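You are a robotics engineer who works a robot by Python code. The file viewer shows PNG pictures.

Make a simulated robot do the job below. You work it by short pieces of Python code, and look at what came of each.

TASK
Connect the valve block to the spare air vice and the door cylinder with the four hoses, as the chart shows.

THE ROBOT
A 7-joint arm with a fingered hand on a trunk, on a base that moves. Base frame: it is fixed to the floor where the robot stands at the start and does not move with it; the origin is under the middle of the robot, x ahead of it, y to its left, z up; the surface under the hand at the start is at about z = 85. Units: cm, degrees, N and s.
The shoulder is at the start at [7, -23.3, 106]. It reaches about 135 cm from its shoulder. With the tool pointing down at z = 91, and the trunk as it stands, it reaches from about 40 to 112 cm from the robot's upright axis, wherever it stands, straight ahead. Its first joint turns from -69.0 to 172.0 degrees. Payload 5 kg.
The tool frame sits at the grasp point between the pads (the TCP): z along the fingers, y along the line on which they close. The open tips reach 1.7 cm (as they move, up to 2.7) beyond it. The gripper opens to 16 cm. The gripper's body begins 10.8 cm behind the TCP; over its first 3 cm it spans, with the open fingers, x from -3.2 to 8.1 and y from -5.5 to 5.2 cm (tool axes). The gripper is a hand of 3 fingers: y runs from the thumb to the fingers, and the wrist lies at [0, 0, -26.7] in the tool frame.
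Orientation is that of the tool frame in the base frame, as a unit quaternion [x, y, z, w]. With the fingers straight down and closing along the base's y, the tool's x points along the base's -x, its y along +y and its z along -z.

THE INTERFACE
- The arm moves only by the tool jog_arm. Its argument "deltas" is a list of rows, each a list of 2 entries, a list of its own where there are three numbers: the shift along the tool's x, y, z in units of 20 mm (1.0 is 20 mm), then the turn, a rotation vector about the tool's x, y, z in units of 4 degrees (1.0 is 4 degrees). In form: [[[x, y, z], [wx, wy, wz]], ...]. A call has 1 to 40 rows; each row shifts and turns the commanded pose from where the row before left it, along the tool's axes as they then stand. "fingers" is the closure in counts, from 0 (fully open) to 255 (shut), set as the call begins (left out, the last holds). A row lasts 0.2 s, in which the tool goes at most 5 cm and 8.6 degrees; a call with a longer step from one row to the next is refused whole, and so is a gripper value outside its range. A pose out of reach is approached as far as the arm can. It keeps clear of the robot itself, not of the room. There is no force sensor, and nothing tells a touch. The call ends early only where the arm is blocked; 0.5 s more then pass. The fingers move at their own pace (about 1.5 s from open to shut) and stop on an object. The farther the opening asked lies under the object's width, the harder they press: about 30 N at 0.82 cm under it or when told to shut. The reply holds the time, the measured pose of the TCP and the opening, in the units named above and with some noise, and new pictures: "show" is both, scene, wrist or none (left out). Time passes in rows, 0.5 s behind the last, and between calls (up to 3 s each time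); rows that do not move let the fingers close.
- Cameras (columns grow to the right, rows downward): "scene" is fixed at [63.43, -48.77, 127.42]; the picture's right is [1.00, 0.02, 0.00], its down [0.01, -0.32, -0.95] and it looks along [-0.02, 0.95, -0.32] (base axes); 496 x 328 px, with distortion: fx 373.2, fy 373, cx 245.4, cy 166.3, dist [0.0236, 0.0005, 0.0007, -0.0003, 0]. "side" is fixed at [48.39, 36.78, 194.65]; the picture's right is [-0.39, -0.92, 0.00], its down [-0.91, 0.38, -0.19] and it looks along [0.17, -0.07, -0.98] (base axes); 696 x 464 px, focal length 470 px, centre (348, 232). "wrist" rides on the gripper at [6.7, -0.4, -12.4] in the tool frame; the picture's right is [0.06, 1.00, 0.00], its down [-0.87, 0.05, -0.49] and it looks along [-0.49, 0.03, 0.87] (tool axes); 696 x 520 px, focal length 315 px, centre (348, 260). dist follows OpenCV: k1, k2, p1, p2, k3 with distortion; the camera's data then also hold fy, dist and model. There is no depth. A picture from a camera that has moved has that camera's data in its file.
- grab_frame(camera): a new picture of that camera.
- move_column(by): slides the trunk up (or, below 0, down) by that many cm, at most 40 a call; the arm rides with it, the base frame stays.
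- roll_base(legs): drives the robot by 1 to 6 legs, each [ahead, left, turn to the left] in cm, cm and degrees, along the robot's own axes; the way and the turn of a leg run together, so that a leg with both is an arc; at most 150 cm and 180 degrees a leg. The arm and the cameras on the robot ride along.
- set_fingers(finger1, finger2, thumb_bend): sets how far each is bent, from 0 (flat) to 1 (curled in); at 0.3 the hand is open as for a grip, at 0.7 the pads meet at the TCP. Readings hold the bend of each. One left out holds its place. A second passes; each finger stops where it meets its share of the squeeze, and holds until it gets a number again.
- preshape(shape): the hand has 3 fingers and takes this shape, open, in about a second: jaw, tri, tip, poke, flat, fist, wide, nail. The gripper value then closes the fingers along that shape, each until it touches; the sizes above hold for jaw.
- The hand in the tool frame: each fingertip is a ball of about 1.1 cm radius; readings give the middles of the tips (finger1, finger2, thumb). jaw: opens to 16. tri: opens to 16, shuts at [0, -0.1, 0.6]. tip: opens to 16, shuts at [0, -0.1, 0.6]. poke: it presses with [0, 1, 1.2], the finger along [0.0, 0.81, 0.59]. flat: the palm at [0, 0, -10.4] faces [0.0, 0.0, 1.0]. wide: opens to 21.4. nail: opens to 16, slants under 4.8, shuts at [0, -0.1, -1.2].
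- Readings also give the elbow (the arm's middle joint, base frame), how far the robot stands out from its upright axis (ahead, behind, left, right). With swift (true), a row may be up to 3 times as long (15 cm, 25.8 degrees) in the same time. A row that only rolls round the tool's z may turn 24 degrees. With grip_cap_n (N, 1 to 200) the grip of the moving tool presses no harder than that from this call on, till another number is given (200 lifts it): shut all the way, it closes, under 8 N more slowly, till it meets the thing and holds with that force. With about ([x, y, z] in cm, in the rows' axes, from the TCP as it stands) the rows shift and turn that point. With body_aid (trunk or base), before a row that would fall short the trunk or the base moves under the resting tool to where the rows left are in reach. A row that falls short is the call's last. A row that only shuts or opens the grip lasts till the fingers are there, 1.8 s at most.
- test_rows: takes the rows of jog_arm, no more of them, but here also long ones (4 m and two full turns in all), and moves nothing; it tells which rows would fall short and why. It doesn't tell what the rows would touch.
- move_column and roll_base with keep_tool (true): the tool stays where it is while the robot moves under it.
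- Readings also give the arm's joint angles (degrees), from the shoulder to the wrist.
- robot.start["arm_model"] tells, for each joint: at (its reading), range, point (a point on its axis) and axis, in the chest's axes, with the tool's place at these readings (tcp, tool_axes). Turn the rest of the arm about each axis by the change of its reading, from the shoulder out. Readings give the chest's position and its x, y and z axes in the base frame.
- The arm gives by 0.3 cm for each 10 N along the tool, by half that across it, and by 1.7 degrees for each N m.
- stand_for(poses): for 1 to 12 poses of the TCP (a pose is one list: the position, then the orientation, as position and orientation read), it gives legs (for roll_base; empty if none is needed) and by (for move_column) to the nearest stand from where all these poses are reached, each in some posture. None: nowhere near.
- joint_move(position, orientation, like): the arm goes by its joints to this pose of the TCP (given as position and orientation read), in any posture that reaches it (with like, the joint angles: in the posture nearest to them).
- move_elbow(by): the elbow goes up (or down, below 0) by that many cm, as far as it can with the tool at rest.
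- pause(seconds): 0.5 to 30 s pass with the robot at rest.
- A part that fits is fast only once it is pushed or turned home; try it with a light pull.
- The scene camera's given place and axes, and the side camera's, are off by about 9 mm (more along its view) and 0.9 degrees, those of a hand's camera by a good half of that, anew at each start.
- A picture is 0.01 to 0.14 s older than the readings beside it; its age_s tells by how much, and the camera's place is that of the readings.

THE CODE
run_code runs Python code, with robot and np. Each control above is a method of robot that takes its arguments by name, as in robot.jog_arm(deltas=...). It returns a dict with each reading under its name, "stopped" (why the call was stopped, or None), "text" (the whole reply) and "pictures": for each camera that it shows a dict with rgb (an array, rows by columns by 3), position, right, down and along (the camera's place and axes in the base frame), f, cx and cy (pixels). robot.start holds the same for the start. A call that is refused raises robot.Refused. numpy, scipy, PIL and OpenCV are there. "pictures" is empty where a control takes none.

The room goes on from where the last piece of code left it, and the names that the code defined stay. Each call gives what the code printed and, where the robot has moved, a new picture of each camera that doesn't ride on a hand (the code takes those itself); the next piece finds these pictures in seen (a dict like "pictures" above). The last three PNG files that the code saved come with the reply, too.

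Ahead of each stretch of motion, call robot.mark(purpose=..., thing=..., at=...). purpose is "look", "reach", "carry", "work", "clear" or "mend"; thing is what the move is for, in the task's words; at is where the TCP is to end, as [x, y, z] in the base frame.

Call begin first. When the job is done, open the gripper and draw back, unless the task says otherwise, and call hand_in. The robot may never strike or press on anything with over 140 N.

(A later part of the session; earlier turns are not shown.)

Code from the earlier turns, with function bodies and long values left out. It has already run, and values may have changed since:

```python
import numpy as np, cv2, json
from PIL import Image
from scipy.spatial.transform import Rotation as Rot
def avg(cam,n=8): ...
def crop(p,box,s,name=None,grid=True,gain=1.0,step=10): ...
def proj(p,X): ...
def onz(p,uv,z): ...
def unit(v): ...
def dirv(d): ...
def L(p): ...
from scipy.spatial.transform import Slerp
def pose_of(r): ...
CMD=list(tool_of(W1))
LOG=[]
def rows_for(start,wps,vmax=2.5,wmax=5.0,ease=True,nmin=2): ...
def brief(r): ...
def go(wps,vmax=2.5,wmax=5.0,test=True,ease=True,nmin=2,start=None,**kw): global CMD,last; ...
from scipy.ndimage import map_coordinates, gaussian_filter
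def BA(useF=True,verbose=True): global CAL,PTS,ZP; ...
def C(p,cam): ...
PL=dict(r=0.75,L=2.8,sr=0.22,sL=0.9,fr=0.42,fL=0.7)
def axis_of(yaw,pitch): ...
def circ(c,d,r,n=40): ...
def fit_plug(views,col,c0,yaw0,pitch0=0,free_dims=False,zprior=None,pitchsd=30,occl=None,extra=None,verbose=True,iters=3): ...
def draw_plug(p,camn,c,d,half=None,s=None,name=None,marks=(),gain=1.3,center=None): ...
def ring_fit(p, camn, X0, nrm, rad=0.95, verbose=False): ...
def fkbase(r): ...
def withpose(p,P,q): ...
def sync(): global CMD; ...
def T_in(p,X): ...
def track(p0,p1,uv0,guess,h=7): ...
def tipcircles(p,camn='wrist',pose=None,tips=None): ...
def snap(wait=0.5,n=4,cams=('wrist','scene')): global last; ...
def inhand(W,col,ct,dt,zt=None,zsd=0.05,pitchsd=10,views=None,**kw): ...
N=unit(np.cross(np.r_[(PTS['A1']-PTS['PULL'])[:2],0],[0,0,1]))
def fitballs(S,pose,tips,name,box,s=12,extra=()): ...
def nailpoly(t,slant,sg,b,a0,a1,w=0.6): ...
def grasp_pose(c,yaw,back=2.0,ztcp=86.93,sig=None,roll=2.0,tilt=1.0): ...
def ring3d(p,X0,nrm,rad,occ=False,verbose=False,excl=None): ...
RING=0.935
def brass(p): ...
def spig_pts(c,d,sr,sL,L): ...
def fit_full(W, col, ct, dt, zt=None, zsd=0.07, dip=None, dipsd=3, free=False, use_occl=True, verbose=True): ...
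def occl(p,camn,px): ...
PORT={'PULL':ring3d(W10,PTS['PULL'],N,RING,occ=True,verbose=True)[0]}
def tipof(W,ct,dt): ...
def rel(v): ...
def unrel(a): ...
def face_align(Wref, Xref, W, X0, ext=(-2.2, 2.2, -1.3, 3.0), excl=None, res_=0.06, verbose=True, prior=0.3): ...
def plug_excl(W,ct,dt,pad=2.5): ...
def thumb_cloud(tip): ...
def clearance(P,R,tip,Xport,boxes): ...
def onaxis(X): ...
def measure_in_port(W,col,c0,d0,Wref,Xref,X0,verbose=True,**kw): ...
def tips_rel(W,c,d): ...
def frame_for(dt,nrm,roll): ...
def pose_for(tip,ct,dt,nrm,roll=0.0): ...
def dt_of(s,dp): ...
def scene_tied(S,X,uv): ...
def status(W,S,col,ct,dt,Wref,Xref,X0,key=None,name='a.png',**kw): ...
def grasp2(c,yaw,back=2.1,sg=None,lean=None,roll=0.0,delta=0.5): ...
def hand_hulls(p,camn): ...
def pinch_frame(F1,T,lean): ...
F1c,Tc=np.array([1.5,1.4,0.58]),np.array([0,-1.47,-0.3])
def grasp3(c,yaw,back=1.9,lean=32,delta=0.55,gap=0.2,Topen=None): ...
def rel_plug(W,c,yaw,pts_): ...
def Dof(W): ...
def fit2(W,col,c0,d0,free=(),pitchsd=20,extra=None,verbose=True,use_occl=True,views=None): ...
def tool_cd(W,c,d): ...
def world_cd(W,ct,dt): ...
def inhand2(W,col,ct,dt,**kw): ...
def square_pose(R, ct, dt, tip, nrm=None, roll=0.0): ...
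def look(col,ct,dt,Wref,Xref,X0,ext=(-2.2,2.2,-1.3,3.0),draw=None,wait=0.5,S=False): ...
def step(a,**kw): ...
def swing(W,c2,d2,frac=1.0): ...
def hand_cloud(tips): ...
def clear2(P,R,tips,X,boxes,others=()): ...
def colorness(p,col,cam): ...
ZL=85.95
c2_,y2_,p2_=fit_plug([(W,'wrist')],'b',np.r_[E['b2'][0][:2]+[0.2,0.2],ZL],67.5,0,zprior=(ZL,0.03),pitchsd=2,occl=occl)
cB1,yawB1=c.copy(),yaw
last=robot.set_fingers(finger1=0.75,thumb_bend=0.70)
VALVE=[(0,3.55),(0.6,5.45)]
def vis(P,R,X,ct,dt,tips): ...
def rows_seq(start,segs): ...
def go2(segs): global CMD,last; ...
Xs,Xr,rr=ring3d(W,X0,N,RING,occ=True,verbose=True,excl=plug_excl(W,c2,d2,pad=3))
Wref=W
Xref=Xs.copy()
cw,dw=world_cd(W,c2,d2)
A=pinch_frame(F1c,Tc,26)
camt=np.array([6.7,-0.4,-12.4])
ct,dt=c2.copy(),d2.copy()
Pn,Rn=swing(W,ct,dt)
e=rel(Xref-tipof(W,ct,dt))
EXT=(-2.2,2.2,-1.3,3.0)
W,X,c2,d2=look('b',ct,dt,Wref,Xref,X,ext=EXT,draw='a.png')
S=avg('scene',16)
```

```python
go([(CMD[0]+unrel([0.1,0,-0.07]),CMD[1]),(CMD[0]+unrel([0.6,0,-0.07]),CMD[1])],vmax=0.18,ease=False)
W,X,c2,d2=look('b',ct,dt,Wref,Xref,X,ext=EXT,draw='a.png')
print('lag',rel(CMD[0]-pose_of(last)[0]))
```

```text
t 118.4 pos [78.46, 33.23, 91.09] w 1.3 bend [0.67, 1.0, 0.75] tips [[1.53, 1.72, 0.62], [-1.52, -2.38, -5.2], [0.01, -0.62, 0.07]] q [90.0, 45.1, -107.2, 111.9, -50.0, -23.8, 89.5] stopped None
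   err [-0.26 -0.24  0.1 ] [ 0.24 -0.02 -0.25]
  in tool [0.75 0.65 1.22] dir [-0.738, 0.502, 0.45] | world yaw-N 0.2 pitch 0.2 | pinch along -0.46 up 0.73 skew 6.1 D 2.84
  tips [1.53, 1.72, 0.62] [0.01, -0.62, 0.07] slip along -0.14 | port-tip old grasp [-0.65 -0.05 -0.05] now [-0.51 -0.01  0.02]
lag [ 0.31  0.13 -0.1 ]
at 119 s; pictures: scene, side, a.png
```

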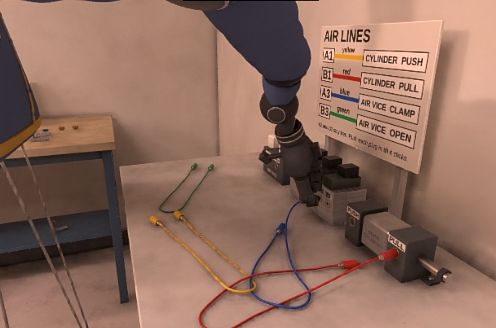

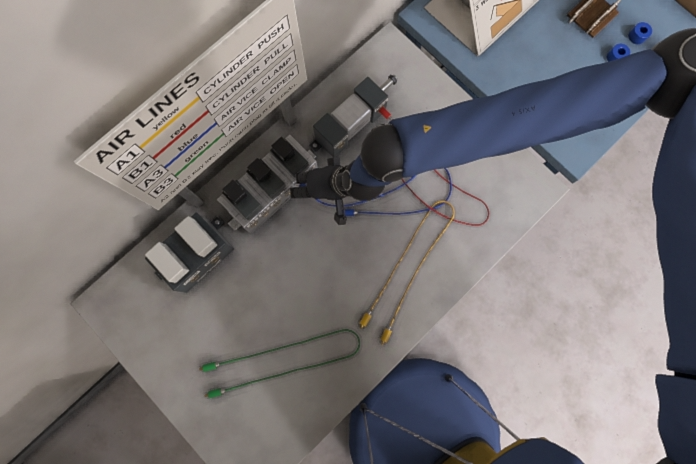

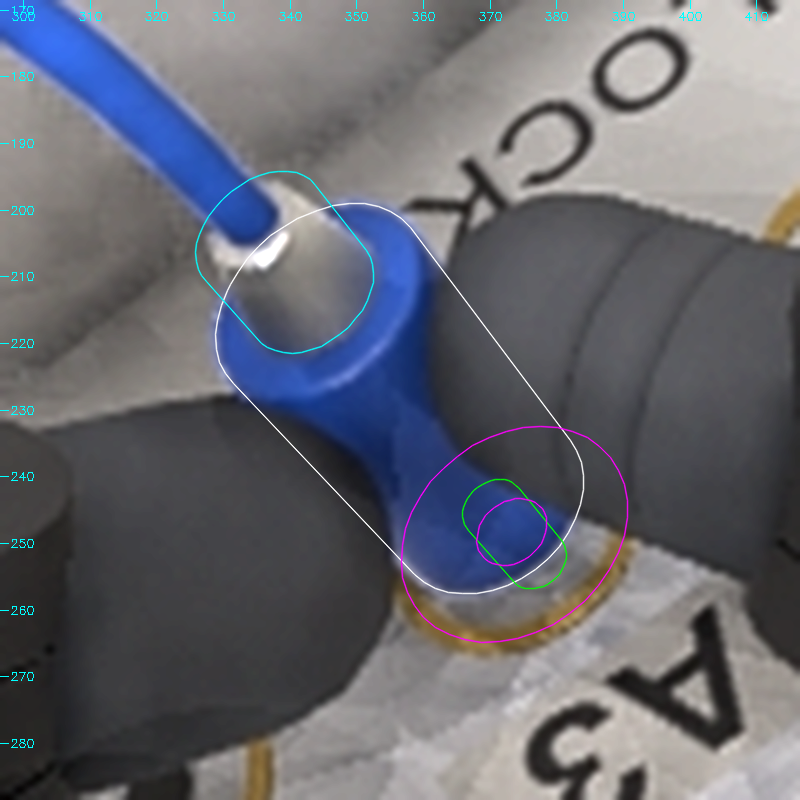

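```python
step([0.45,0,0],vmax=0.16)
W,X,c2,d2=look('b',ct,dt,Wref,Xref,X,ext=EXT,draw='a.png')
print('lag',rel(CMD[0]-pose_of(last)[0]))
```

```text
t 120.0 pos [78.84, 33.5, 90.97] w 1.26 bend [0.67, 1.0, 0.75] tips [[1.48, 1.59, 0.46], [-1.52, -2.38, -5.2], [0.01, -0.62, 0.07]] q [89.9, 44.8, -107.0, 111.2, -49.8, -23.3, 88.7] stopped None
   err [-0.3  -0.13 -0.02] [ 0.14 -0.09  0.21]
  in tool [0.8  0.59 1.17] dir [-0.756, 0.488, 0.437] | world yaw-N -0.8 pitch 0.7 | pinch along -0.40 up 0.79 skew 2.9 D 2.68
  tips [1.48, 1.59, 0.46] [0.01, -0.62, 0.07] slip along -0.23 | port-tip old grasp [-1.08 -0.11 -0.05] now [-0.85  0.01 -0.01]
lag [0.33 0.02 0.02]
at 121 s; pictures: scene, side, a.png
```

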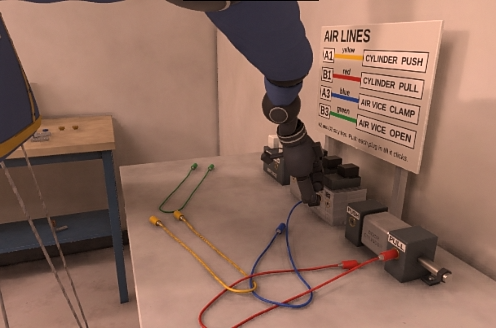

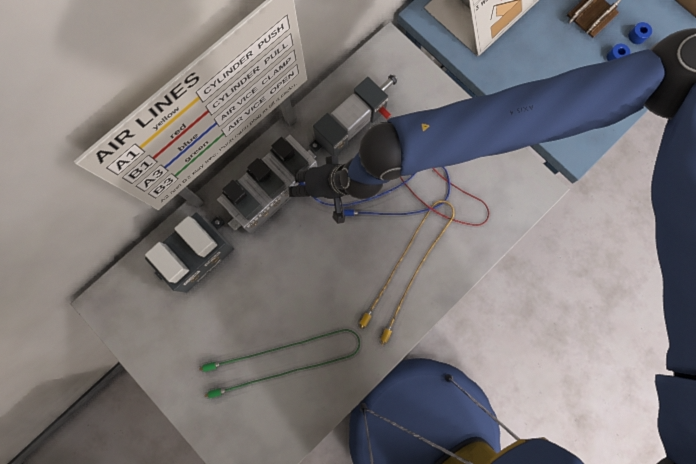

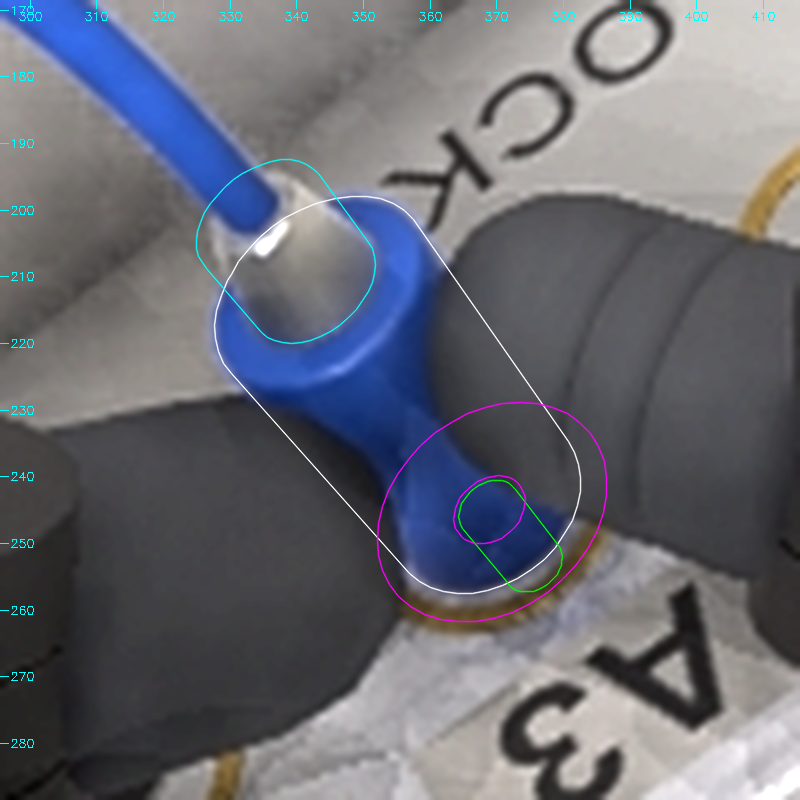

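```python
robot.mark(purpose='work',thing='light pull on blue plug in A3',at=(CMD[0]-N*0.55).round(1).tolist())
step([-0.58,0,0],vmax=0.3)
W,X,c3,d3=look('b',c2,d2,Wref,Xref,X,ext=EXT,draw='a.png')
print('lag',rel(CMD[0]-pose_of(last)[0]))
```

```text
t 121.2 pos [78.89, 33.64, 91.21] w 1.27 bend [0.67, 1.0, 0.76] tips [[1.5, 1.68, 0.58], [-1.52, -2.38, -5.2], [0.01, -0.62, 0.07]] q [89.8, 45.1, -106.9, 111.8, -49.7, -24.1, 89.0] stopped None
   err [0.29 0.21 0.22] [ 0.23 -0.54  0.02]
  in tool [0.79 0.67 1.18] dir [-0.758, 0.472, 0.451] | world yaw-N -1.8 pitch 0.3 | pinch along -0.42 up 0.71 skew 3.9 D 2.79
  tips [1.5, 1.68, 0.58] [0.01, -0.62, 0.07] slip along 0.05 | port-tip old grasp [-0.69  0.03 -0.09] now [-0.75  0.01 -0.08]
lag [-0.32 -0.07 -0.26]
at 122 s; pictures: scene, side, a.png
```

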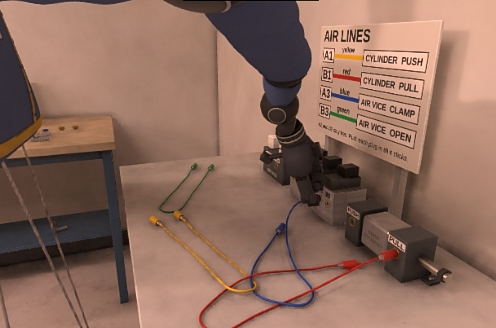

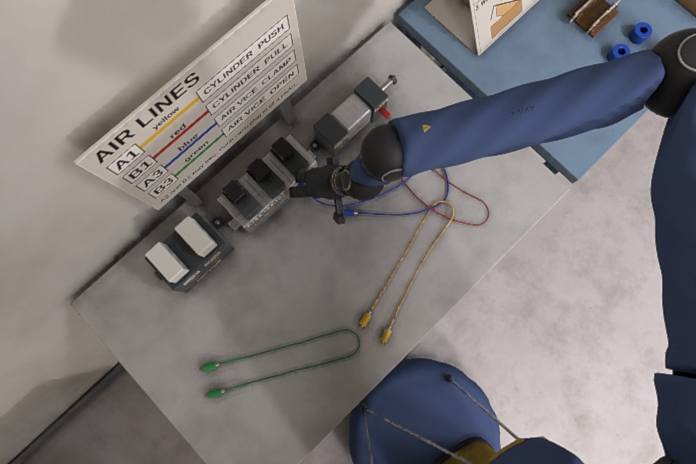

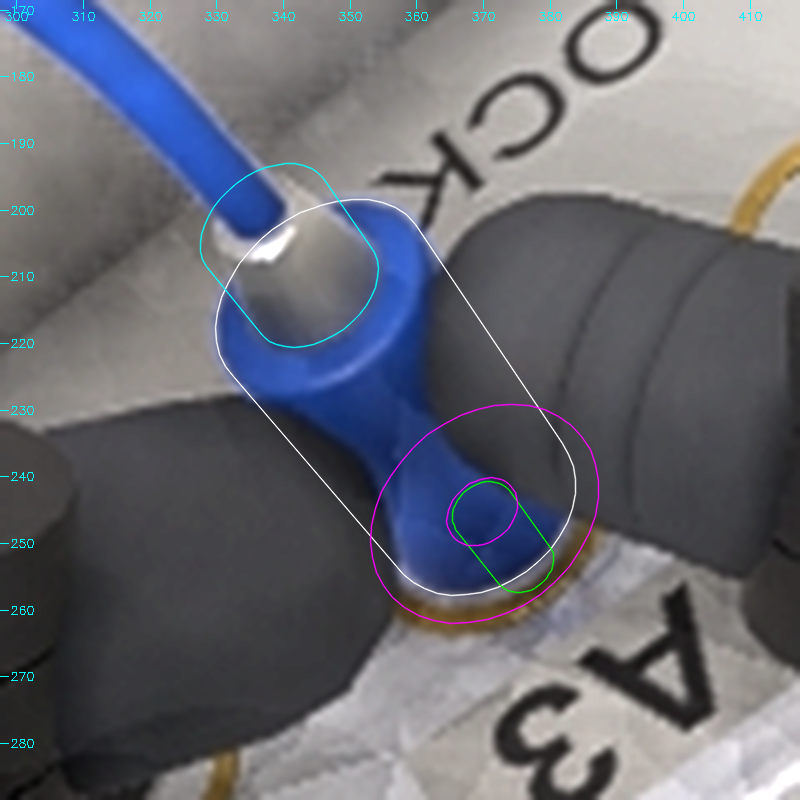

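```python
PORT['A3']=X.copy()
robot.mark(purpose='clear',thing='blue plug in A3',at=(CMD[0]+unrel([-3,0,3])).round(1).tolist())
last=robot.set_fingers(finger1=0.635,thumb_bend=0.62);brief(last)
W,S,D=snap(0,n=6,cams=('wrist','scene','side'))
print('lag',rel(CMD[0]-pose_of(last)[0]))
Image.fromarray(W['rgb']).save('w.png')
crop(S,[230,180,340,328],6,'s.png',gain=1.3)
crop(D,[290,140,500,250],5,'d.png',gain=1.2);
```

```text
t 122.9 pos [78.62, 33.43, 91.16] w 3.39 bend [0.63, 1.0, 0.63] tips [[1.47, 2.38, 0.72], [-1.52, -2.52, -5.29], [-0.01, -2.13, -0.06]] q [89.8, 45.2, -106.9, 112.0, -49.8, -24.1, 89.1] stopped None
lag [-0.02  0.01 -0.17]
at 123 s; pictures: scene, side, w.png, s.png, d.png
```

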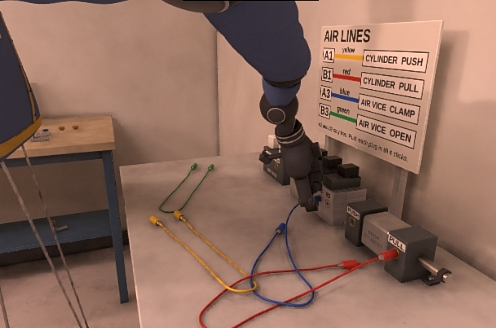

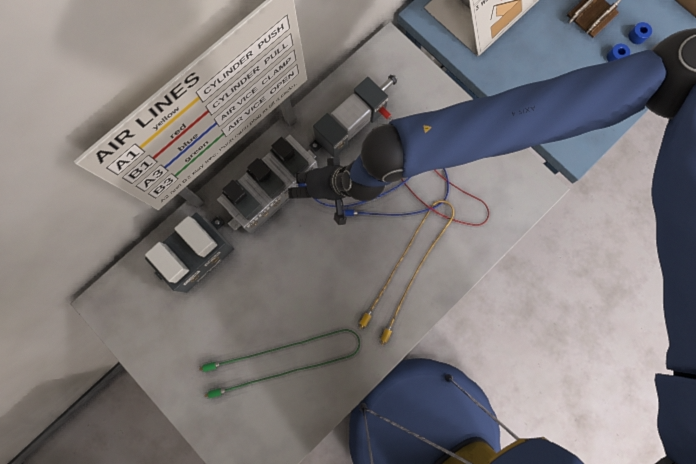

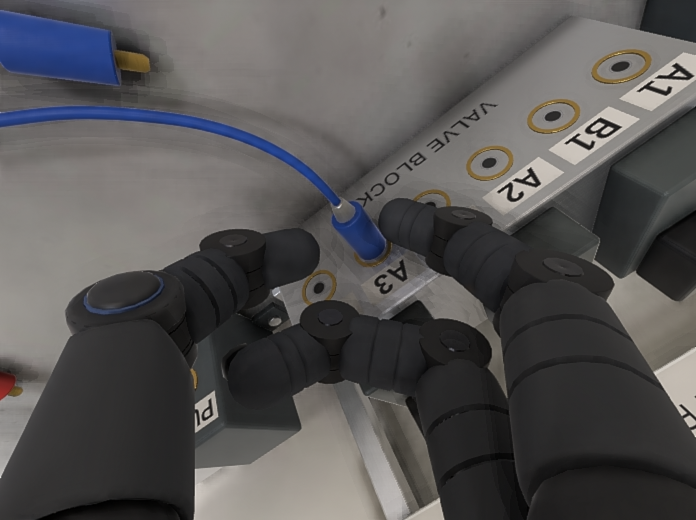

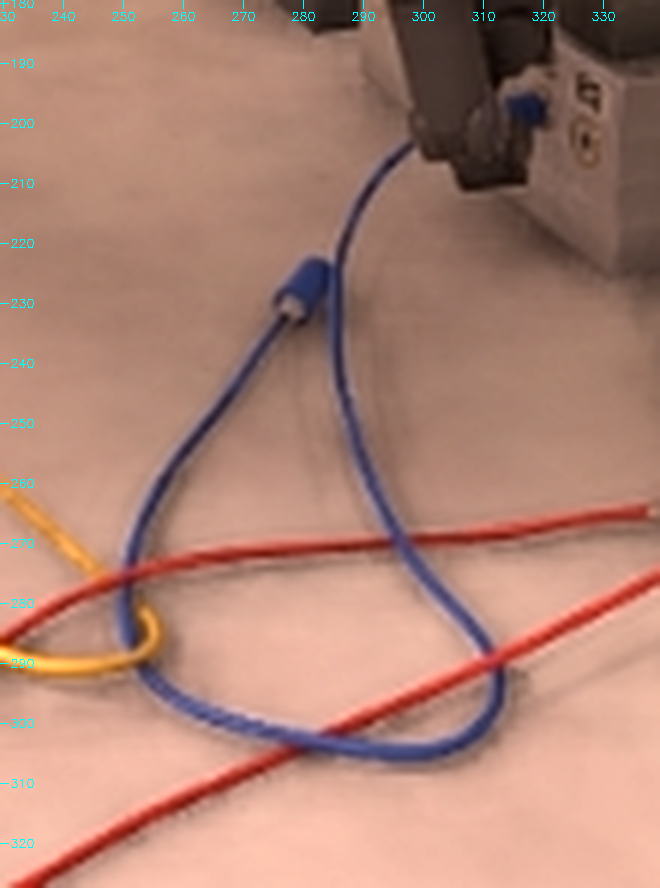

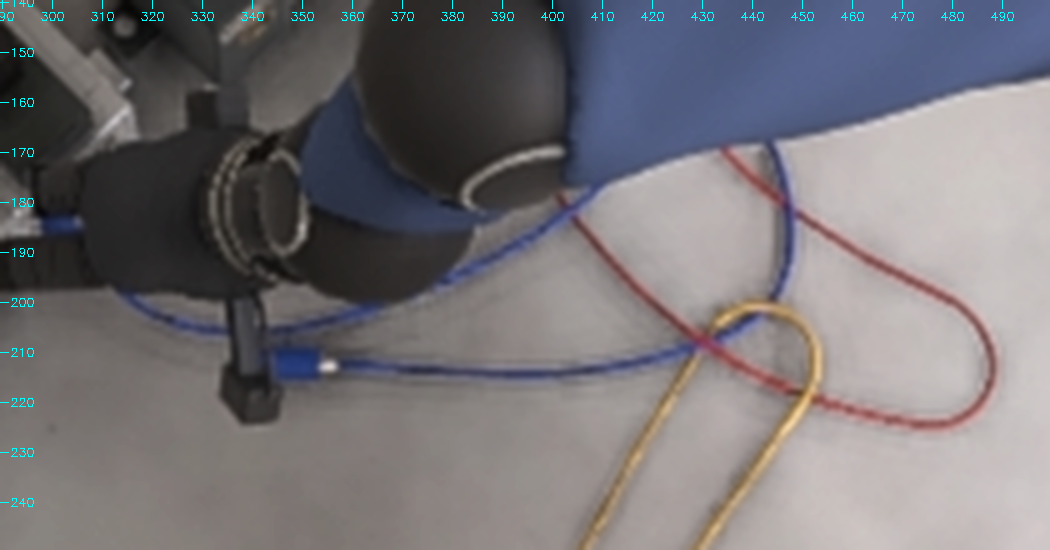

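```python
sync()
def curve_px(p,camn,col,pts,thr=0.35):
    # centre line near a polyline given by hand
    cm=colorness(p,col,camn).astype(float);pts=np.array(pts,float);s=np.r_[0,np.cumsum(np.linalg.norm(np.diff(pts,axis=0),axis=1))]
    from scipy.interpolate import CubicSpline
    cs=CubicSpline(s,pts);t=np.arange(0,s[-1],2.0 if camn!='wrist' else 6.0);o=[];w=12 if camn=='wrist' else 2.5
    for ti in t:
        c=cs(ti);n=cs(ti,1);n=unit(np.array([-n[1],n[0]]));a=np.linspace(-w,w,31);q=c+np.outer(a,n)
        v=map_coordinates(cm,[q[:,1],q[:,0]],order=1,mode='nearest');v=np.clip(v-v.min()-thr*(v.max()-v.min()),0,None);o.append(c+n*(v@a/max(v.sum(),1e-6)))
    return np.array(o)
cs_=curve_px(S,'scene','b',[(297,204),(291,210),(287,220),(285.5,230),(286,243),(290,257),(296,269),(305,281),(311,288)])
cw_=curve_px(W,'wrist','b',[(335,197),(300,165),(250,138),(180,119),(100,113),(5,119)])
def curve3(pa,ca,qa,pb,cb,qb):
    o=[];A_=C(pa,ca);B_=C(pb,cb)
    qb=np.vstack([qb[i]+(qb[i+1]-qb[i])*s for i in range(len(qb)-1) for s in np.linspace(0,1,8,endpoint=False)])
    for q in qa:
        zs=np.arange(85,91,0.03);P=np.array([onz(A_,q,z) for z in zs]);d=np.linalg.norm(proj(B_,P)[:,None]-qb[None],axis=2).min(1);i=d.argmin();o.append(np.r_[P[i],d[i]])
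    return np.array(o)
cb,yb,pb=fit_plug([(S,'scene'),(W,'wrist')],'b',c2_,69,0,zprior=(ZL,0.1),pitchsd=2)
H=curve3(W,'wrist',cw_,S,'scene',cs_)
M=np.array([dirv(yb),dirv(yb+90),[0,0,1]])
for h in H[::4]: print(h,M@(h[:3]-cb))
cd_=curve_px(D,'side','b',[(316,200),(325,204),(345,205.5),(365,201),(380,194),(395,186),(408,178)])
H2=curve3(D,'side',cd_,S,'scene',cs_)
for h in H2[::3]: print(h,M@(h[:3]-cb))
```

```text
plug c [70.22 27.34 85.86] yaw 63.9 pitch -5.5 r 0.768 L 2.859 off [0.34 0.32] sd [0.   0.01 0.02 0.22 0.77] rms 0.38
[76.12 33.79 90.31  8.17] [ 8.39 -2.45  4.45]
[75.5  33.45 89.71  4.4 ] [ 7.82 -2.05  3.85]
[74.8  33.   89.35  0.9 ] [ 7.11 -1.62  3.49]
[74.14 32.47 89.14  0.07] [ 6.33 -1.26  3.28]
[73.63 31.89 88.87  0.06] [ 5.59 -1.06  3.01]
[73.2  31.3  88.6   0.05] [ 4.87 -0.94  2.74]
[72.83 30.68 88.39  0.04] [ 4.15 -0.87  2.53]
[72.51 30.05 88.18  0.06] [ 3.45 -0.86  2.32]
[72.25 29.41 87.97  0.04] [ 2.76 -0.91  2.11]
[72.03 28.77 87.76  0.04] [ 2.08 -0.99  1.9 ]
[71.82 28.14 87.61  0.07] [ 1.43 -1.08  1.75]
[71.61 27.53 87.55  0.03] [ 0.79 -1.17  1.69]
[71.41 26.98 87.61  0.1 ] [ 0.2  -1.23  1.75]
[71.25 26.42 87.67  0.07] [-0.37 -1.33  1.81]
[71.15 25.83 87.64  0.06] [-0.94 -1.5   1.78]
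[75.02 32.87 89.38  1.77] [ 7.08 -1.88  3.52]
[73.94 32.06 89.17  0.09] [ 5.87 -1.26  3.31]
[73.13 31.   88.69  0.05] [ 4.58 -1.    2.83]
[72.45 29.83 88.24  0.08] [ 3.22 -0.91  2.38]
[71.82 28.59 87.19  0.04] [ 1.83 -0.89  1.33]
[71.41 27.21 87.49  0.02] [ 0.41 -1.12  1.63]
[71.14 25.82 87.61  0.05] [-0.96 -1.49  1.75]
[70.98 24.41 87.52  0.06] [-2.29 -1.97  1.66]
[71.05 22.86 86.23  0.02] [-3.65 -2.72  0.37]
[70.81 21.42 86.05  1.03] [-5.06 -3.13  0.19]
[70.68 20.09 86.83  0.96] [-6.3  -3.6   0.97]
[70.65 18.8  87.61  0.41] [-7.48 -4.14  1.75]
[70.54 17.51 88.36  0.25] [-8.68 -4.61  2.5 ]
[70.68 16.07 88.24  0.01] [-9.91 -5.37  2.38]
[71.21 14.31 86.59  0.03] [-11.26  -6.62   0.73]
[71.46 12.85 86.47  0.05] [-12.47  -7.49   0.61]
[71.83 11.37 86.29  0.07] [-13.63  -8.47   0.43]
at 123 s; pictures: none, as the robot has not moved
```

```python
def grasp4(c,yaw,roll=0,**kw):
    P,R=grasp3(c,yaw,**kw);Q=Rot.from_rotvec(-np.radians(roll)*dirv(yaw));return np.array(c)+Q.apply(P-c),Q*R
GK=dict(back=2.05,lean=26,delta=0.45,gap=0.2)
TO=np.array([[1.5,2.57,0.74],[-1.52,-2.46,-5.31],[0,-1.5,-0.25]]);TCl=np.array([[1.47,1.78,0.58],[-1.44,-2.42,-5.17],[-0.07,-0.54,0.08]])
cb[2]=ZL;yb=67.0
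M=np.array([dirv(yb),dirv(yb+90),[0,0,1]])
for roll in (0,8,10,12):
    g=grasp4(cb,yb,roll,**GK)
    for T_ in (TO,TCl):
        print(roll,[(M@(g[0]+g[1].apply(t)-cb)).round(2).tolist() for t in T_[[0,2]]],{k:round(float((g[0]+g[1].apply(p))[:,2].min()-ZL+0.765),2) for k,p in hand_cloud(T_).items() if k in('f1dist','f1mid','thdist','thmid')})
print(PL)
g=grasp4(cb,yb,10,**GK)
hov=(g[0]+dirv(yb+90)*0.9+[0,0,3.0],g[1])
P0,R0=CMD;sl=Slerp([0,1],Rot.concatenate([R0,g[1]]))
wps=[(P0+unrel([-0.7,0,1.7]),R0),(P0+unrel([-2.8,0,3.0]),sl(0.12)),(hov[0]+[0.8,1.0,1.8],sl(0.85)),hov]
print(robot.test_rows(deltas=rows_for(CMD,wps+[g],2.2,5))['text'])
```

```text
0 [[-0.18, 2.32, 0.79], [-0.61, -2.09, 0.39]] {'f1dist': 0.52, 'f1mid': 2.59, 'thdist': -0.01, 'thmid': 0.09}
0 [[-0.48, 1.59, 0.61], [-0.11, -1.22, 0.52]] {'f1dist': 0.34, 'f1mid': 2.4, 'thdist': 0.1, 'thmid': 0.2}
8 [[-0.18, 2.4, 0.46], [-0.61, -2.02, 0.68]] {'f1dist': 0.2, 'f1mid': 2.06, 'thdist': 0.29, 'thmid': 0.64}
8 [[-0.48, 1.66, 0.39], [-0.11, -1.13, 0.69]] {'f1dist': 0.11, 'f1mid': 1.98, 'thdist': 0.27, 'thmid': 0.62}
10 [[-0.18, 2.42, 0.38], [-0.61, -1.99, 0.75]] {'f1dist': 0.11, 'f1mid': 1.92, 'thdist': 0.36, 'thmid': 0.77}
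10 [[-0.48, 1.67, 0.33], [-0.11, -1.11, 0.73]] {'f1dist': 0.06, 'f1mid': 1.86, 'thdist': 0.31, 'thmid': 0.72}
12 [[-0.18, 2.43, 0.29], [-0.61, -1.97, 0.82]] {'f1dist': 0.03, 'f1mid': 1.78, 'thdist': 0.43, 'thmid': 0.9}
12 [[-0.48, 1.68, 0.27], [-0.11, -1.08, 0.76]] {'f1dist': 0.0, 'f1mid': 1.75, 'thdist': 0.35, 'thmid': 0.82}
{'r': 0.765, 'L': 2.86, 'sr': 0.245, 'sL': 0.86, 'fr': 0.45, 'fL': 0.7, 'fr2': 0.34, 'hr': 0.2}
every row is in reach
fingertips at the last pose, as now bent (base frame): [[67.8, 28.0, 86.3], [73.1, 24.1, 91.5], [72.1, 25.7, 86.4]]
at 123 s; pictures: scene, side
```

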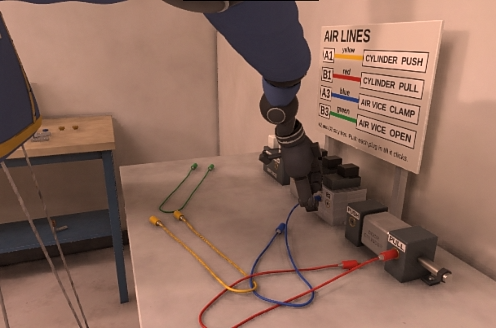

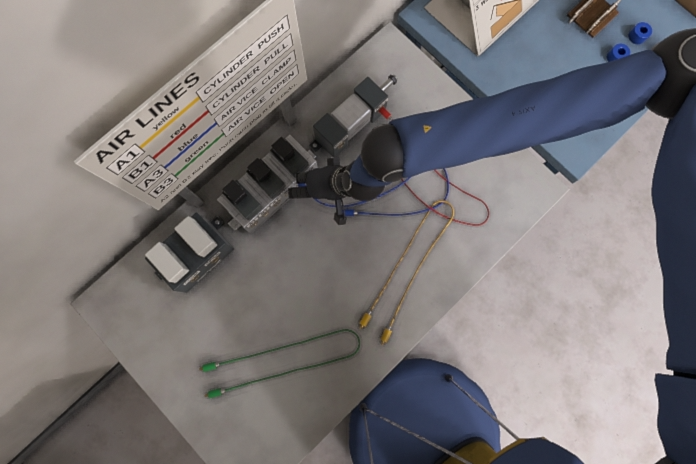

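```python
robot.mark(purpose='reach',thing='second blue hose plug',at=g[0].round(1).tolist())
go(wps,vmax=2.2,wmax=5)
last=robot.set_fingers(finger1=0.625,thumb_bend=0.64);brief(last)
W,S=snap(0)
Image.fromarray(W['rgb']).save('w.png')
c,yaw,pit=fit_plug([(W,'wrist')],'b',cb,yb,0,zprior=(ZL,0.03),pitchsd=2,occl=occl)
draw_plug(W,'wrist',c,axis_of(yaw,pit),name='a.png',gain=1.5,half=100)
crop(S,[250,190,330,260],10,'s.png',gain=1.4);
```

```text
t 126.3 pos [69.98, 27.35, 89.71] w 3.2 bend [0.63, 1.0, 0.63] tips [[1.47, 2.38, 0.72], [-1.52, -2.52, -5.29], [0.02, -1.9, -0.32]] q [92.8, 53.8, -112.7, 115.2, -45.3, -3.5, 26.5] stopped None
   err [ 0.05 -0.08 -0.15] [-0.32  0.07 -0.09]
t 127.2 pos [69.98, 27.35, 89.76] w 3.03 bend [0.62, 1.0, 0.65] tips [[1.56, 2.69, 0.67], [-1.52, -2.52, -5.29], [0.05, -1.53, -0.22]] q [92.8, 53.8, -112.7, 115.2, -45.4, -3.5, 26.6] stopped None
plug c [70.21 27.33 85.93] yaw 65.3 pitch -0.8 r 0.765 L 2.860 off [0.03] sd [0.01 0.02 0.03 0.19 0.73] rms 0.21
at 127 s; pictures: scene, side, w.png, a.png, s.png
```

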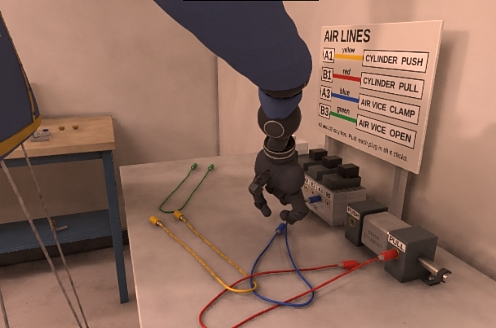

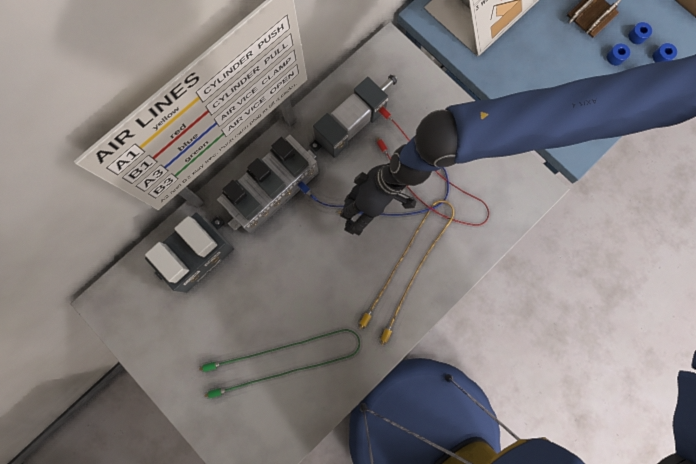

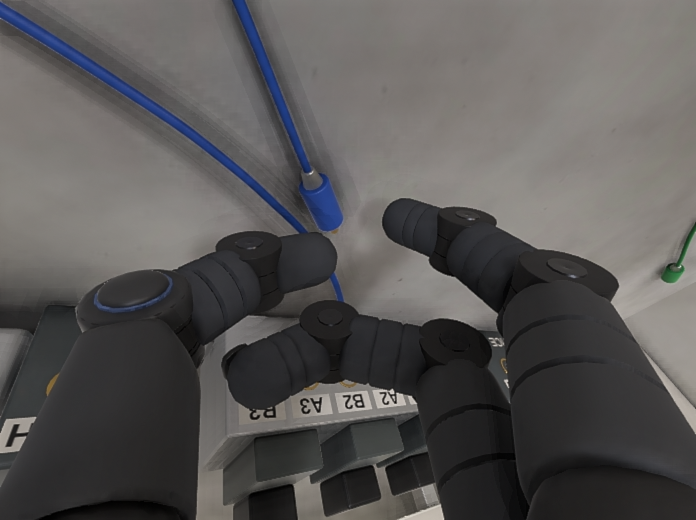

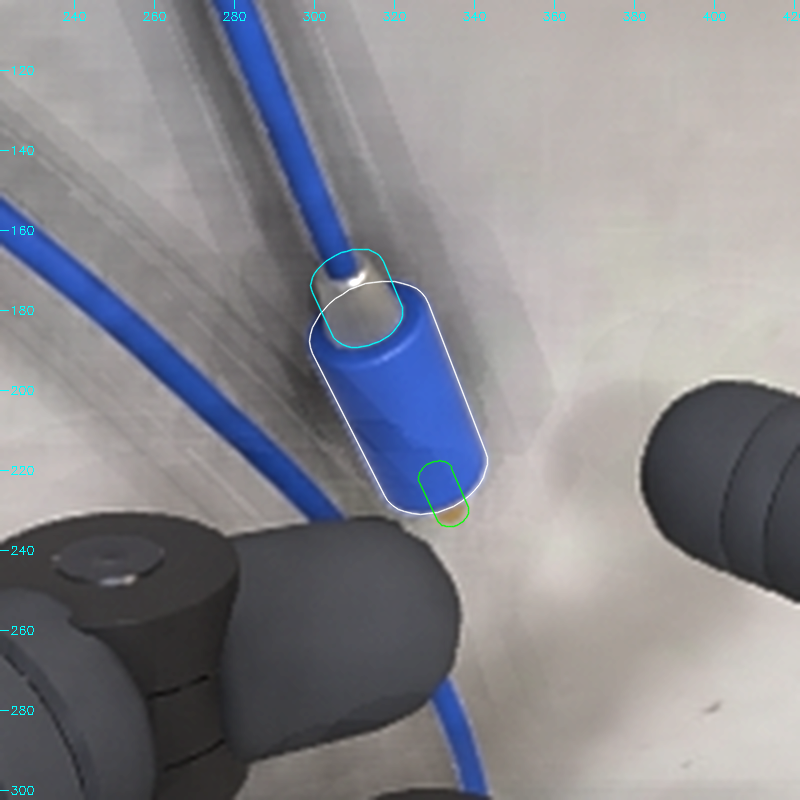

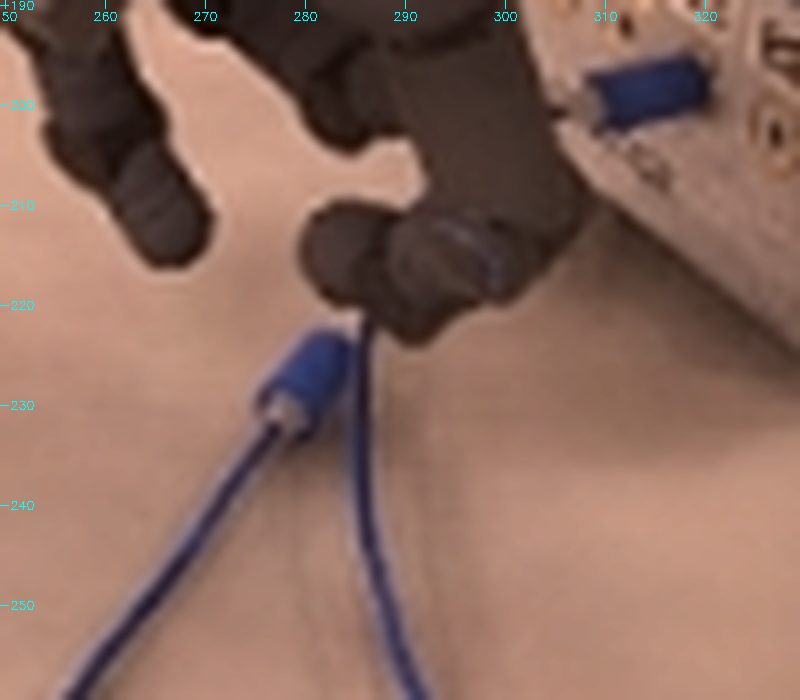

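```python
sync()
cw_=curve_px(W,'wrist','b',[(295,224),(270,200),(230,165),(170,119),(100,74),(20,22)])
cs_=curve_px(S,'scene','b',[(286.3,222),(285.5,230),(286,243),(290,257),(296,269),(305,281)])
H=curve3(W,'wrist',cw_,S,'scene',cs_)
M=np.array([dirv(yaw),dirv(yaw+90),[0,0,1]])
for h in H[:30:3]: print(h,M@(h[:3]-c))
print(rel_plug(W,c,yaw,W['tips']))
for z in (86.5,87,87.5,88): print(z,M@(onz(C(W,'wrist'),cw_[0],z)-c),M@(onz(C(W,'wrist'),cw_[4],z)-c))
```

```text
[71.02 25.84 87.76  0.07] [-1.01 -1.36  1.83]
[70.93 25.02 87.55  0.08] [-1.79 -1.62  1.62]
[70.88 24.24 87.37  0.05] [-2.52 -1.9   1.44]
[71.   23.69 86.86  0.04] [-2.98 -2.24  0.93]
[71.02 23.02 86.62  0.04] [-3.58 -2.54  0.69]
[70.99 22.34 86.5   0.06] [-4.21 -2.8   0.57]
[70.93 21.67 86.47  0.06] [-4.84 -3.02  0.54]
[70.98 21.1  86.26  0.02] [-5.33 -3.3   0.33]
[71.07 20.57 85.99  0.05] [-5.78 -3.61  0.06]
[71.12 20.03 85.87  0.05] [-6.25 -3.88 -0.06]
[array([-0.36,  3.35,  3.37]), array([-1.7 , -3.29,  8.49]), array([-0.66, -1.2 ,  3.62])]
86.5 [ 0.16 -1.65  0.57] [-1.23 -1.99  0.57]
87 [-0.3  -1.54  1.07] [-1.64 -1.86  1.07]
87.5 [-0.77 -1.42  1.57] [-2.04 -1.73  1.57]
88 [-1.23 -1.31  2.07] [-2.45 -1.6   2.07]
at 127 s; pictures: none, as the robot has not moved
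```

```python
cB2,yB2=c.copy(),yaw
g=grasp4(c,yaw,10,**GK);l=dirv(yaw+90);up=np.array([0,0,1.])
g=(g[0]-l*0.0,g[1])
go([(g[0]+l*1.15+up*2.3,g[1]),(g[0]+l*1.15+up*1.3,g[1]),(g[0]+l*0.55+up*0.78,g[1]),g],vmax=0.6,ease=False)
W,S=snap(0.5)
c,yaw,pit=fit_plug([(W,'wrist')],'b',cB2,yB2,0,zprior=(ZL,0.03),pitchsd=2,occl=occl)
print(rel_plug(W,c,yaw,W['tips']));brief(last)
draw_plug(W,'wrist',c,axis_of(yaw,pit),name='a.png',gain=1.5,half=100)
crop(S,[250,190,330,260],10,'s.png',gain=1.4);
```

```text
t 128.9 pos [70.59, 27.22, 87.01] w 3.18 bend [0.62, 1.0, 0.62] tips [[1.56, 2.69, 0.67], [-1.52, -2.52, -5.29], [-0.07, -1.56, -0.88]] q [90.4, 53.8, -112.5, 113.8, -43.5, -4.9, 25.7] stopped None
   err [-0.15  0.17  0.16] [ 0.18 -0.08  0.28]
plug c [70.12 27.49 85.94] yaw 64.3 pitch 0.1 r 0.765 L 2.860 off [0.13] sd [0.01 0.03 0.03 0.16 0.54] rms 0.25
[array([-0.31,  2.61,  0.65]), array([-1.74, -4.02,  5.76]), array([-0.7 , -1.94,  0.95])]
t 129.5 pos [70.57, 27.22, 87.06] w 3.02 bend [0.62, 1.0, 0.65] tips [[1.56, 2.69, 0.67], [-1.52, -2.52, -5.29], [0.08, -1.54, -0.29]] q [90.4, 53.8, -112.5, 113.8, -43.5, -4.9, 25.7] stopped None
at 130 s; pictures: scene, side, a.png, s.png
```

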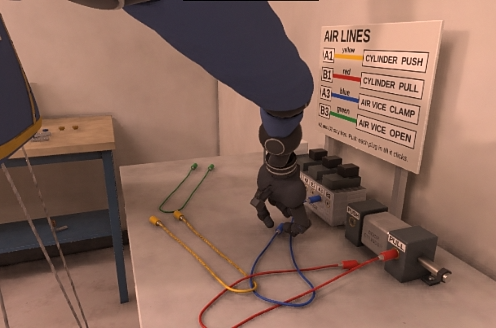

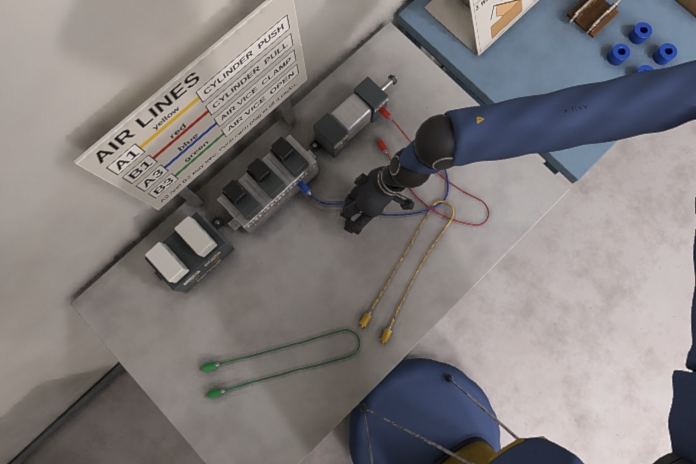

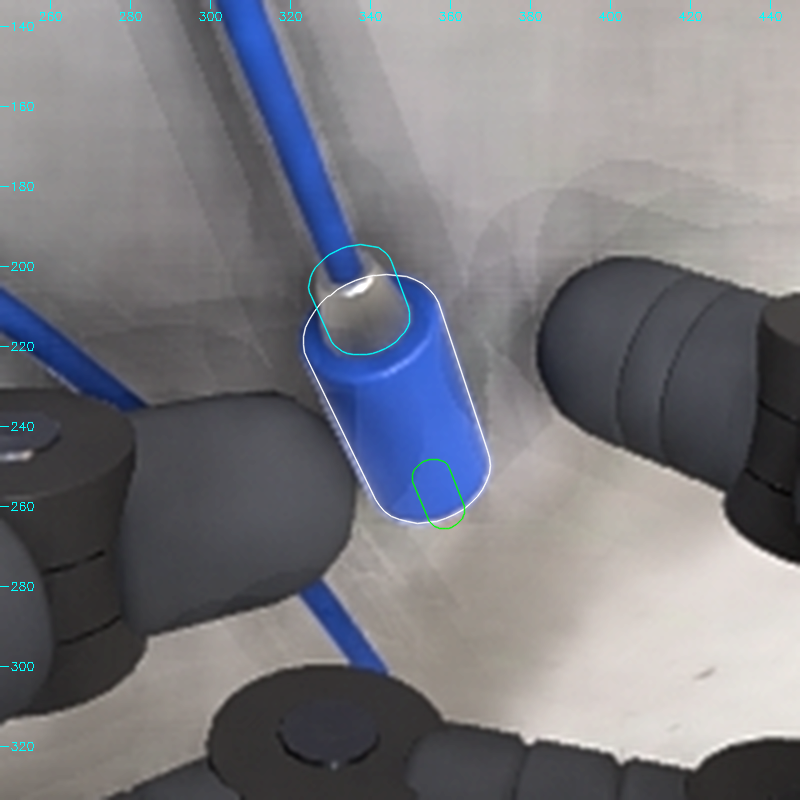

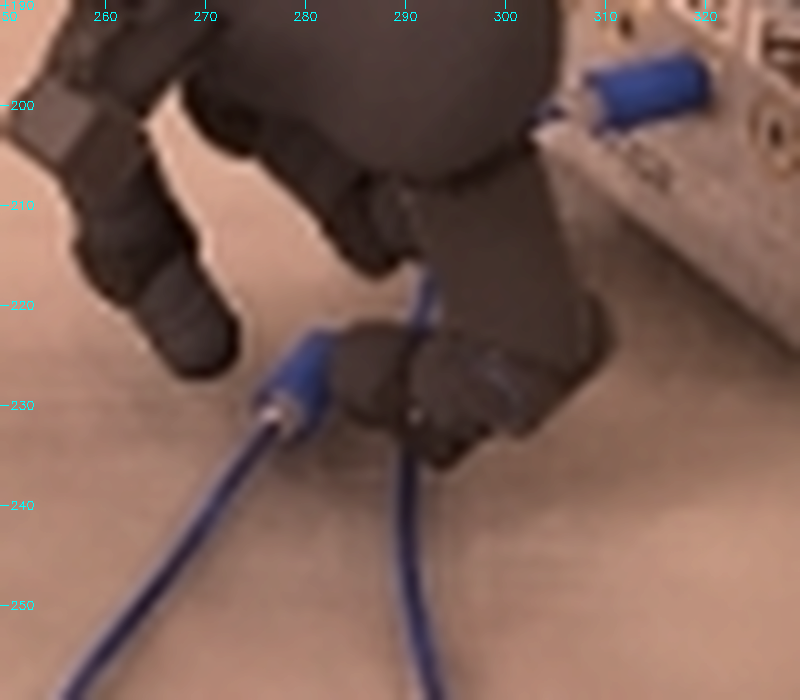

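```python
for kw in (dict(),):
    cc,dd=fit2(W,'b',c,dirv(yaw),pitchsd=1.5);print(tool_cd(W,cc,dd),A@tool_cd(W,cc,dd)[0])
    cc,yy,pp=fit_plug([(W,'wrist')],'b',c,yaw,0,pitchsd=1.5,occl=occl);print(A@tool_cd(W,cc,dd)[0])
print('prior',A@tool_cd(W,c,dd)[0], 'lag',CMD[0]-pose_of(last)[0])
gg=grasp3(cB1,yawB1,**GK);print('planned',A@gg[1].inv().apply(cB1-gg[0]))
print([ (r['position'],r['fingertips'][2]) for r in LOG[-2:]])
```

```text
plug [70.01 27.25 86.16] yaw 64.5 pitch -1.0 dims  off -0.13 sd [0.02 0.03 0.03 0.13 0.28] rms 0.21
(array([0.7 , 0.18, 0.77]), array([-0.85,  0.29,  0.44])) [-0.73  0.69 -0.33]
plug c [70.14 27.52 85.91] yaw 64.3 pitch 0.3 r 0.765 L 2.860 off [0.17] sd [0.03 0.06 0.06 0.16 0.66] rms 0.26
[-0.67  0.81 -0.7 ]
prior [-0.68  0.8  -0.65] lag [ 0.17 -0.17 -0.21]
planned [-0.56  0.81 -0.47]
[([69.98, 27.35, 89.71], [0.02, -1.9, -0.32]), ([70.59, 27.22, 87.01], [-0.07, -1.56, -0.88])]
at 130 s; pictures: none, as the robot has not moved
```

```python
go([(CMD[0]+[0,0,-0.13]+dirv(yaw)*0.08,CMD[1])],ease=False,nmin=1)
last=robot.set_fingers(finger1=0.675);brief(last)
last=robot.set_fingers(finger1=0.75,thumb_bend=0.70);brief(last)
W,=snap(1.0,cams=('wrist',));brief(last)
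ct,dt=inhand2(W,'b',np.array([0.65,0.8,1.1]),unit(np.array([-0.75,0.47,0.46])))
print(world_cd(W,ct,dt))
draw_plug(W,'wrist',*world_cd(W,ct,dt),name='a.png',gain=1.5,half=90);
```

```text
t 130.1 pos [70.71, 27.11, 86.78] w 3.02 bend [0.62, 1.0, 0.65] tips [[1.56, 2.69, 0.67], [-1.52, -2.52, -5.29], [0.08, -1.54, -0.29]] q [90.3, 53.8, -112.5, 113.7, -43.4, -5.0, 25.6] stopped None
   err [-0.06 -0.01  0.06] [ 0.24 -0.17  0.16]
t 131.4 pos [70.63, 27.18, 86.89] w 1.93 bend [0.7, 1.0, 0.63] tips [[1.53, 1.32, 0.32], [-1.52, -2.52, -5.29], [0.05, -1.7, -0.49]] q [90.3, 53.7, -112.5, 113.6, -43.4, -4.7, 25.7] stopped None
t 132.7 pos [70.68, 27.06, 87.01] w 1.48 bend [0.66, 1.0, 0.72] tips [[1.46, 1.82, 0.51], [-1.52, -2.52, -5.29], [-0.02, -0.63, -0.04]] q [90.4, 53.8, -112.5, 113.7, -43.5, -4.9, 25.7] stopped None
t 133.7 pos [70.67, 27.06, 87.04] w 1.46 bend [0.66, 1.0, 0.73] tips [[1.46, 1.82, 0.51], [-1.43, -2.43, -5.24], [-0.01, -0.6, 0.0]] q [90.5, 53.8, -112.5, 113.7, -43.5, -4.9, 25.7] stopped None
  in tool [1.12 0.63 0.85] dir [-0.794, 0.405, 0.453] | world yaw-N 51.0 pitch -1.1 | pinch along 0.04 up 0.64 skew 0.9 D 2.88
(array([69.5 , 27.16, 86.03]), array([ 0.31,  0.95, -0.02]))
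at 134 s; pictures: scene, side, a.png
```

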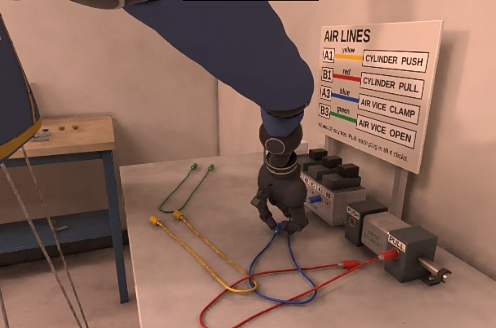

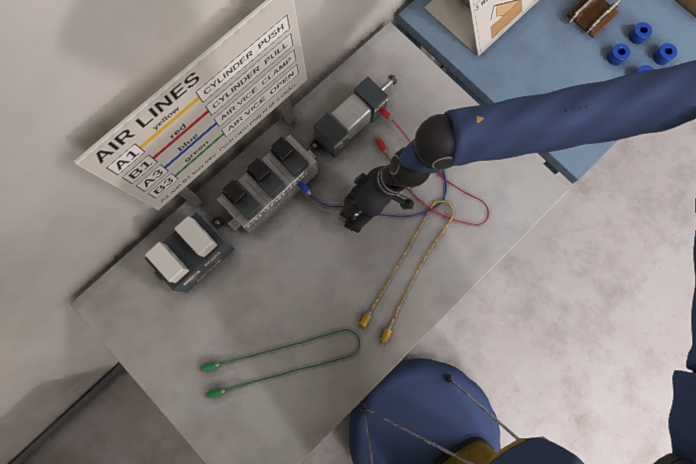

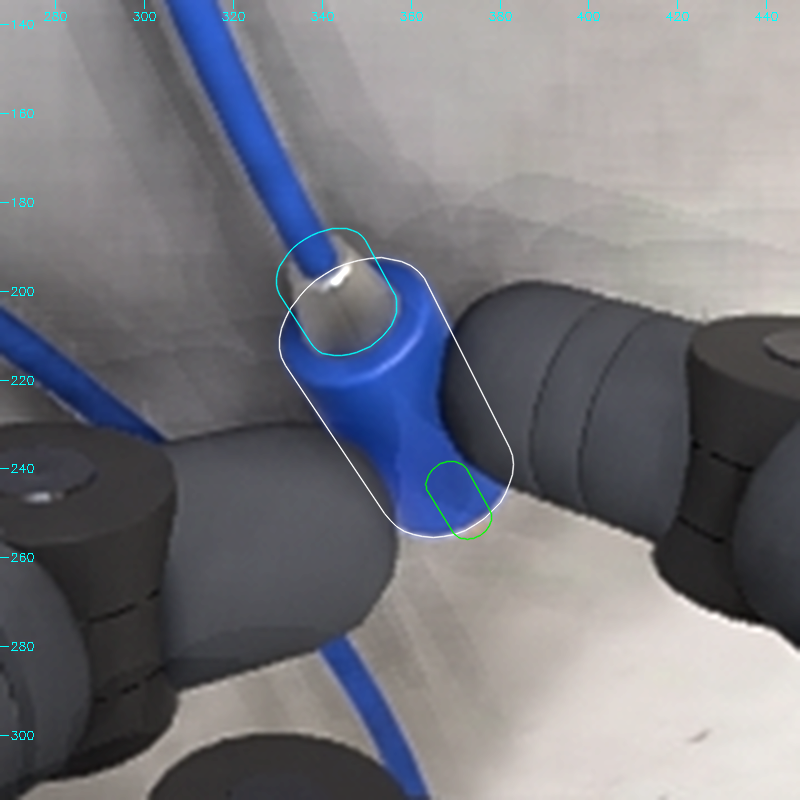

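```python
tips=W['tips'].copy()
X0=PTS['V2']+(PORT['A3']-PTS['A3']);print(X0,PORT['A3'],Xref)
VICE=[(0,3.9),(1.0,7.2)]
for roll in (-25,-15,-10,0,10,20):
    P,R=square_pose(CMD[1],ct,dt,X0+N*0.86,roll=roll);print(roll,clear2(P,R,tips,X0,VICE), R.apply([0,0,1]).round(2))
print('red',clear2(*square_pose(gg[1],np.array([0.55,0.85,1.06]),unit(np.array([-0.78,0.44,0.445])),X0+N*0.7),np.array([[1.46,1.92,.56],tips[1],[0,-.55,.1]]),X0,VICE))
print('b1 seated',clear2(*square_pose(gg[1],np.array([0.8,0.59,1.17]),unit(np.array([-0.756,0.488,0.437])),X0+N*0.86),np.array([[1.48,1.59,.46],tips[1],[0,-.62,.07]]),X0,VALVE))
```

```text
[70.92 58.94 90.4 ] [80.19 35.32 90.21] [79.94 35.22 90.13]
-25 {'f1dist': 0.38, 'f1mid': 0.07, 'f1prox': 1.91, 'f2dist': 0.7, 'f2mid': 0.21, 'f2prox': -0.07, 'thdist': 0.27, 'thmid': 1.3, 'thprox': 3.45, 'cam': 12.02} [ 0.27  0.56 -0.78]
-15 {'f1dist': 0.38, 'f1mid': 0.07, 'f1prox': 1.88, 'f2dist': 0.7, 'f2mid': 0.21, 'f2prox': -0.07, 'thdist': 0.27, 'thmid': 1.3, 'thprox': 3.45, 'cam': 12.12} [ 0.32  0.43 -0.84]
-10 {'f1dist': 0.38, 'f1mid': 0.07, 'f1prox': 1.87, 'f2dist': 0.72, 'f2mid': 0.22, 'f2prox': -0.07, 'thdist': 0.27, 'thmid': 1.3, 'thprox': 3.45, 'cam': 12.14} [ 0.35  0.36 -0.87]
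0 {'f1dist': 0.38, 'f1mid': 0.07, 'f1prox': 1.87, 'f2dist': 0.84, 'f2mid': 0.41, 'f2prox': -0.07, 'thdist': 0.27, 'thmid': 1.3, 'thprox': 3.47, 'cam': 12.14} [ 0.4   0.22 -0.89]
10 {'f1dist': 0.38, 'f1mid': 0.07, 'f1prox': 1.79, 'f2dist': 1.0, 'f2mid': 0.5, 'f2prox': -0.07, 'thdist': 0.27, 'thmid': 1.3, 'thprox': 3.67, 'cam': 12.04} [ 0.46  0.07 -0.89]
20 {'f1dist': 0.38, 'f1mid': 0.07, 'f1prox': 1.13, 'f2dist': 1.1, 'f2mid': 0.5, 'f2prox': -0.07, 'thdist': 0.27, 'thmid': 1.3, 'thprox': 4.0, 'cam': 11.65} [ 0.51 -0.07 -0.86]
red {'f1dist': 1.06, 'f1mid': 0.67, 'f1prox': 2.42, 'f2dist': 1.54, 'f2mid': 1.04, 'f2prox': 0.61, 'thdist': 1.05, 'thmid': 2.14, 'thprox': 4.39, 'cam': 12.8}
b1 seated {'f1dist': 0.75, 'f1mid': 0.26, 'f1prox': 2.05, 'f2dist': 1.31, 'f2mid': 0.79, 'f2prox': 0.62, 'thdist': 0.74, 'thmid': 1.92, 'thprox': 4.21, 'cam': 12.4}
at 134 s; pictures: none, as the robot has not moved
```

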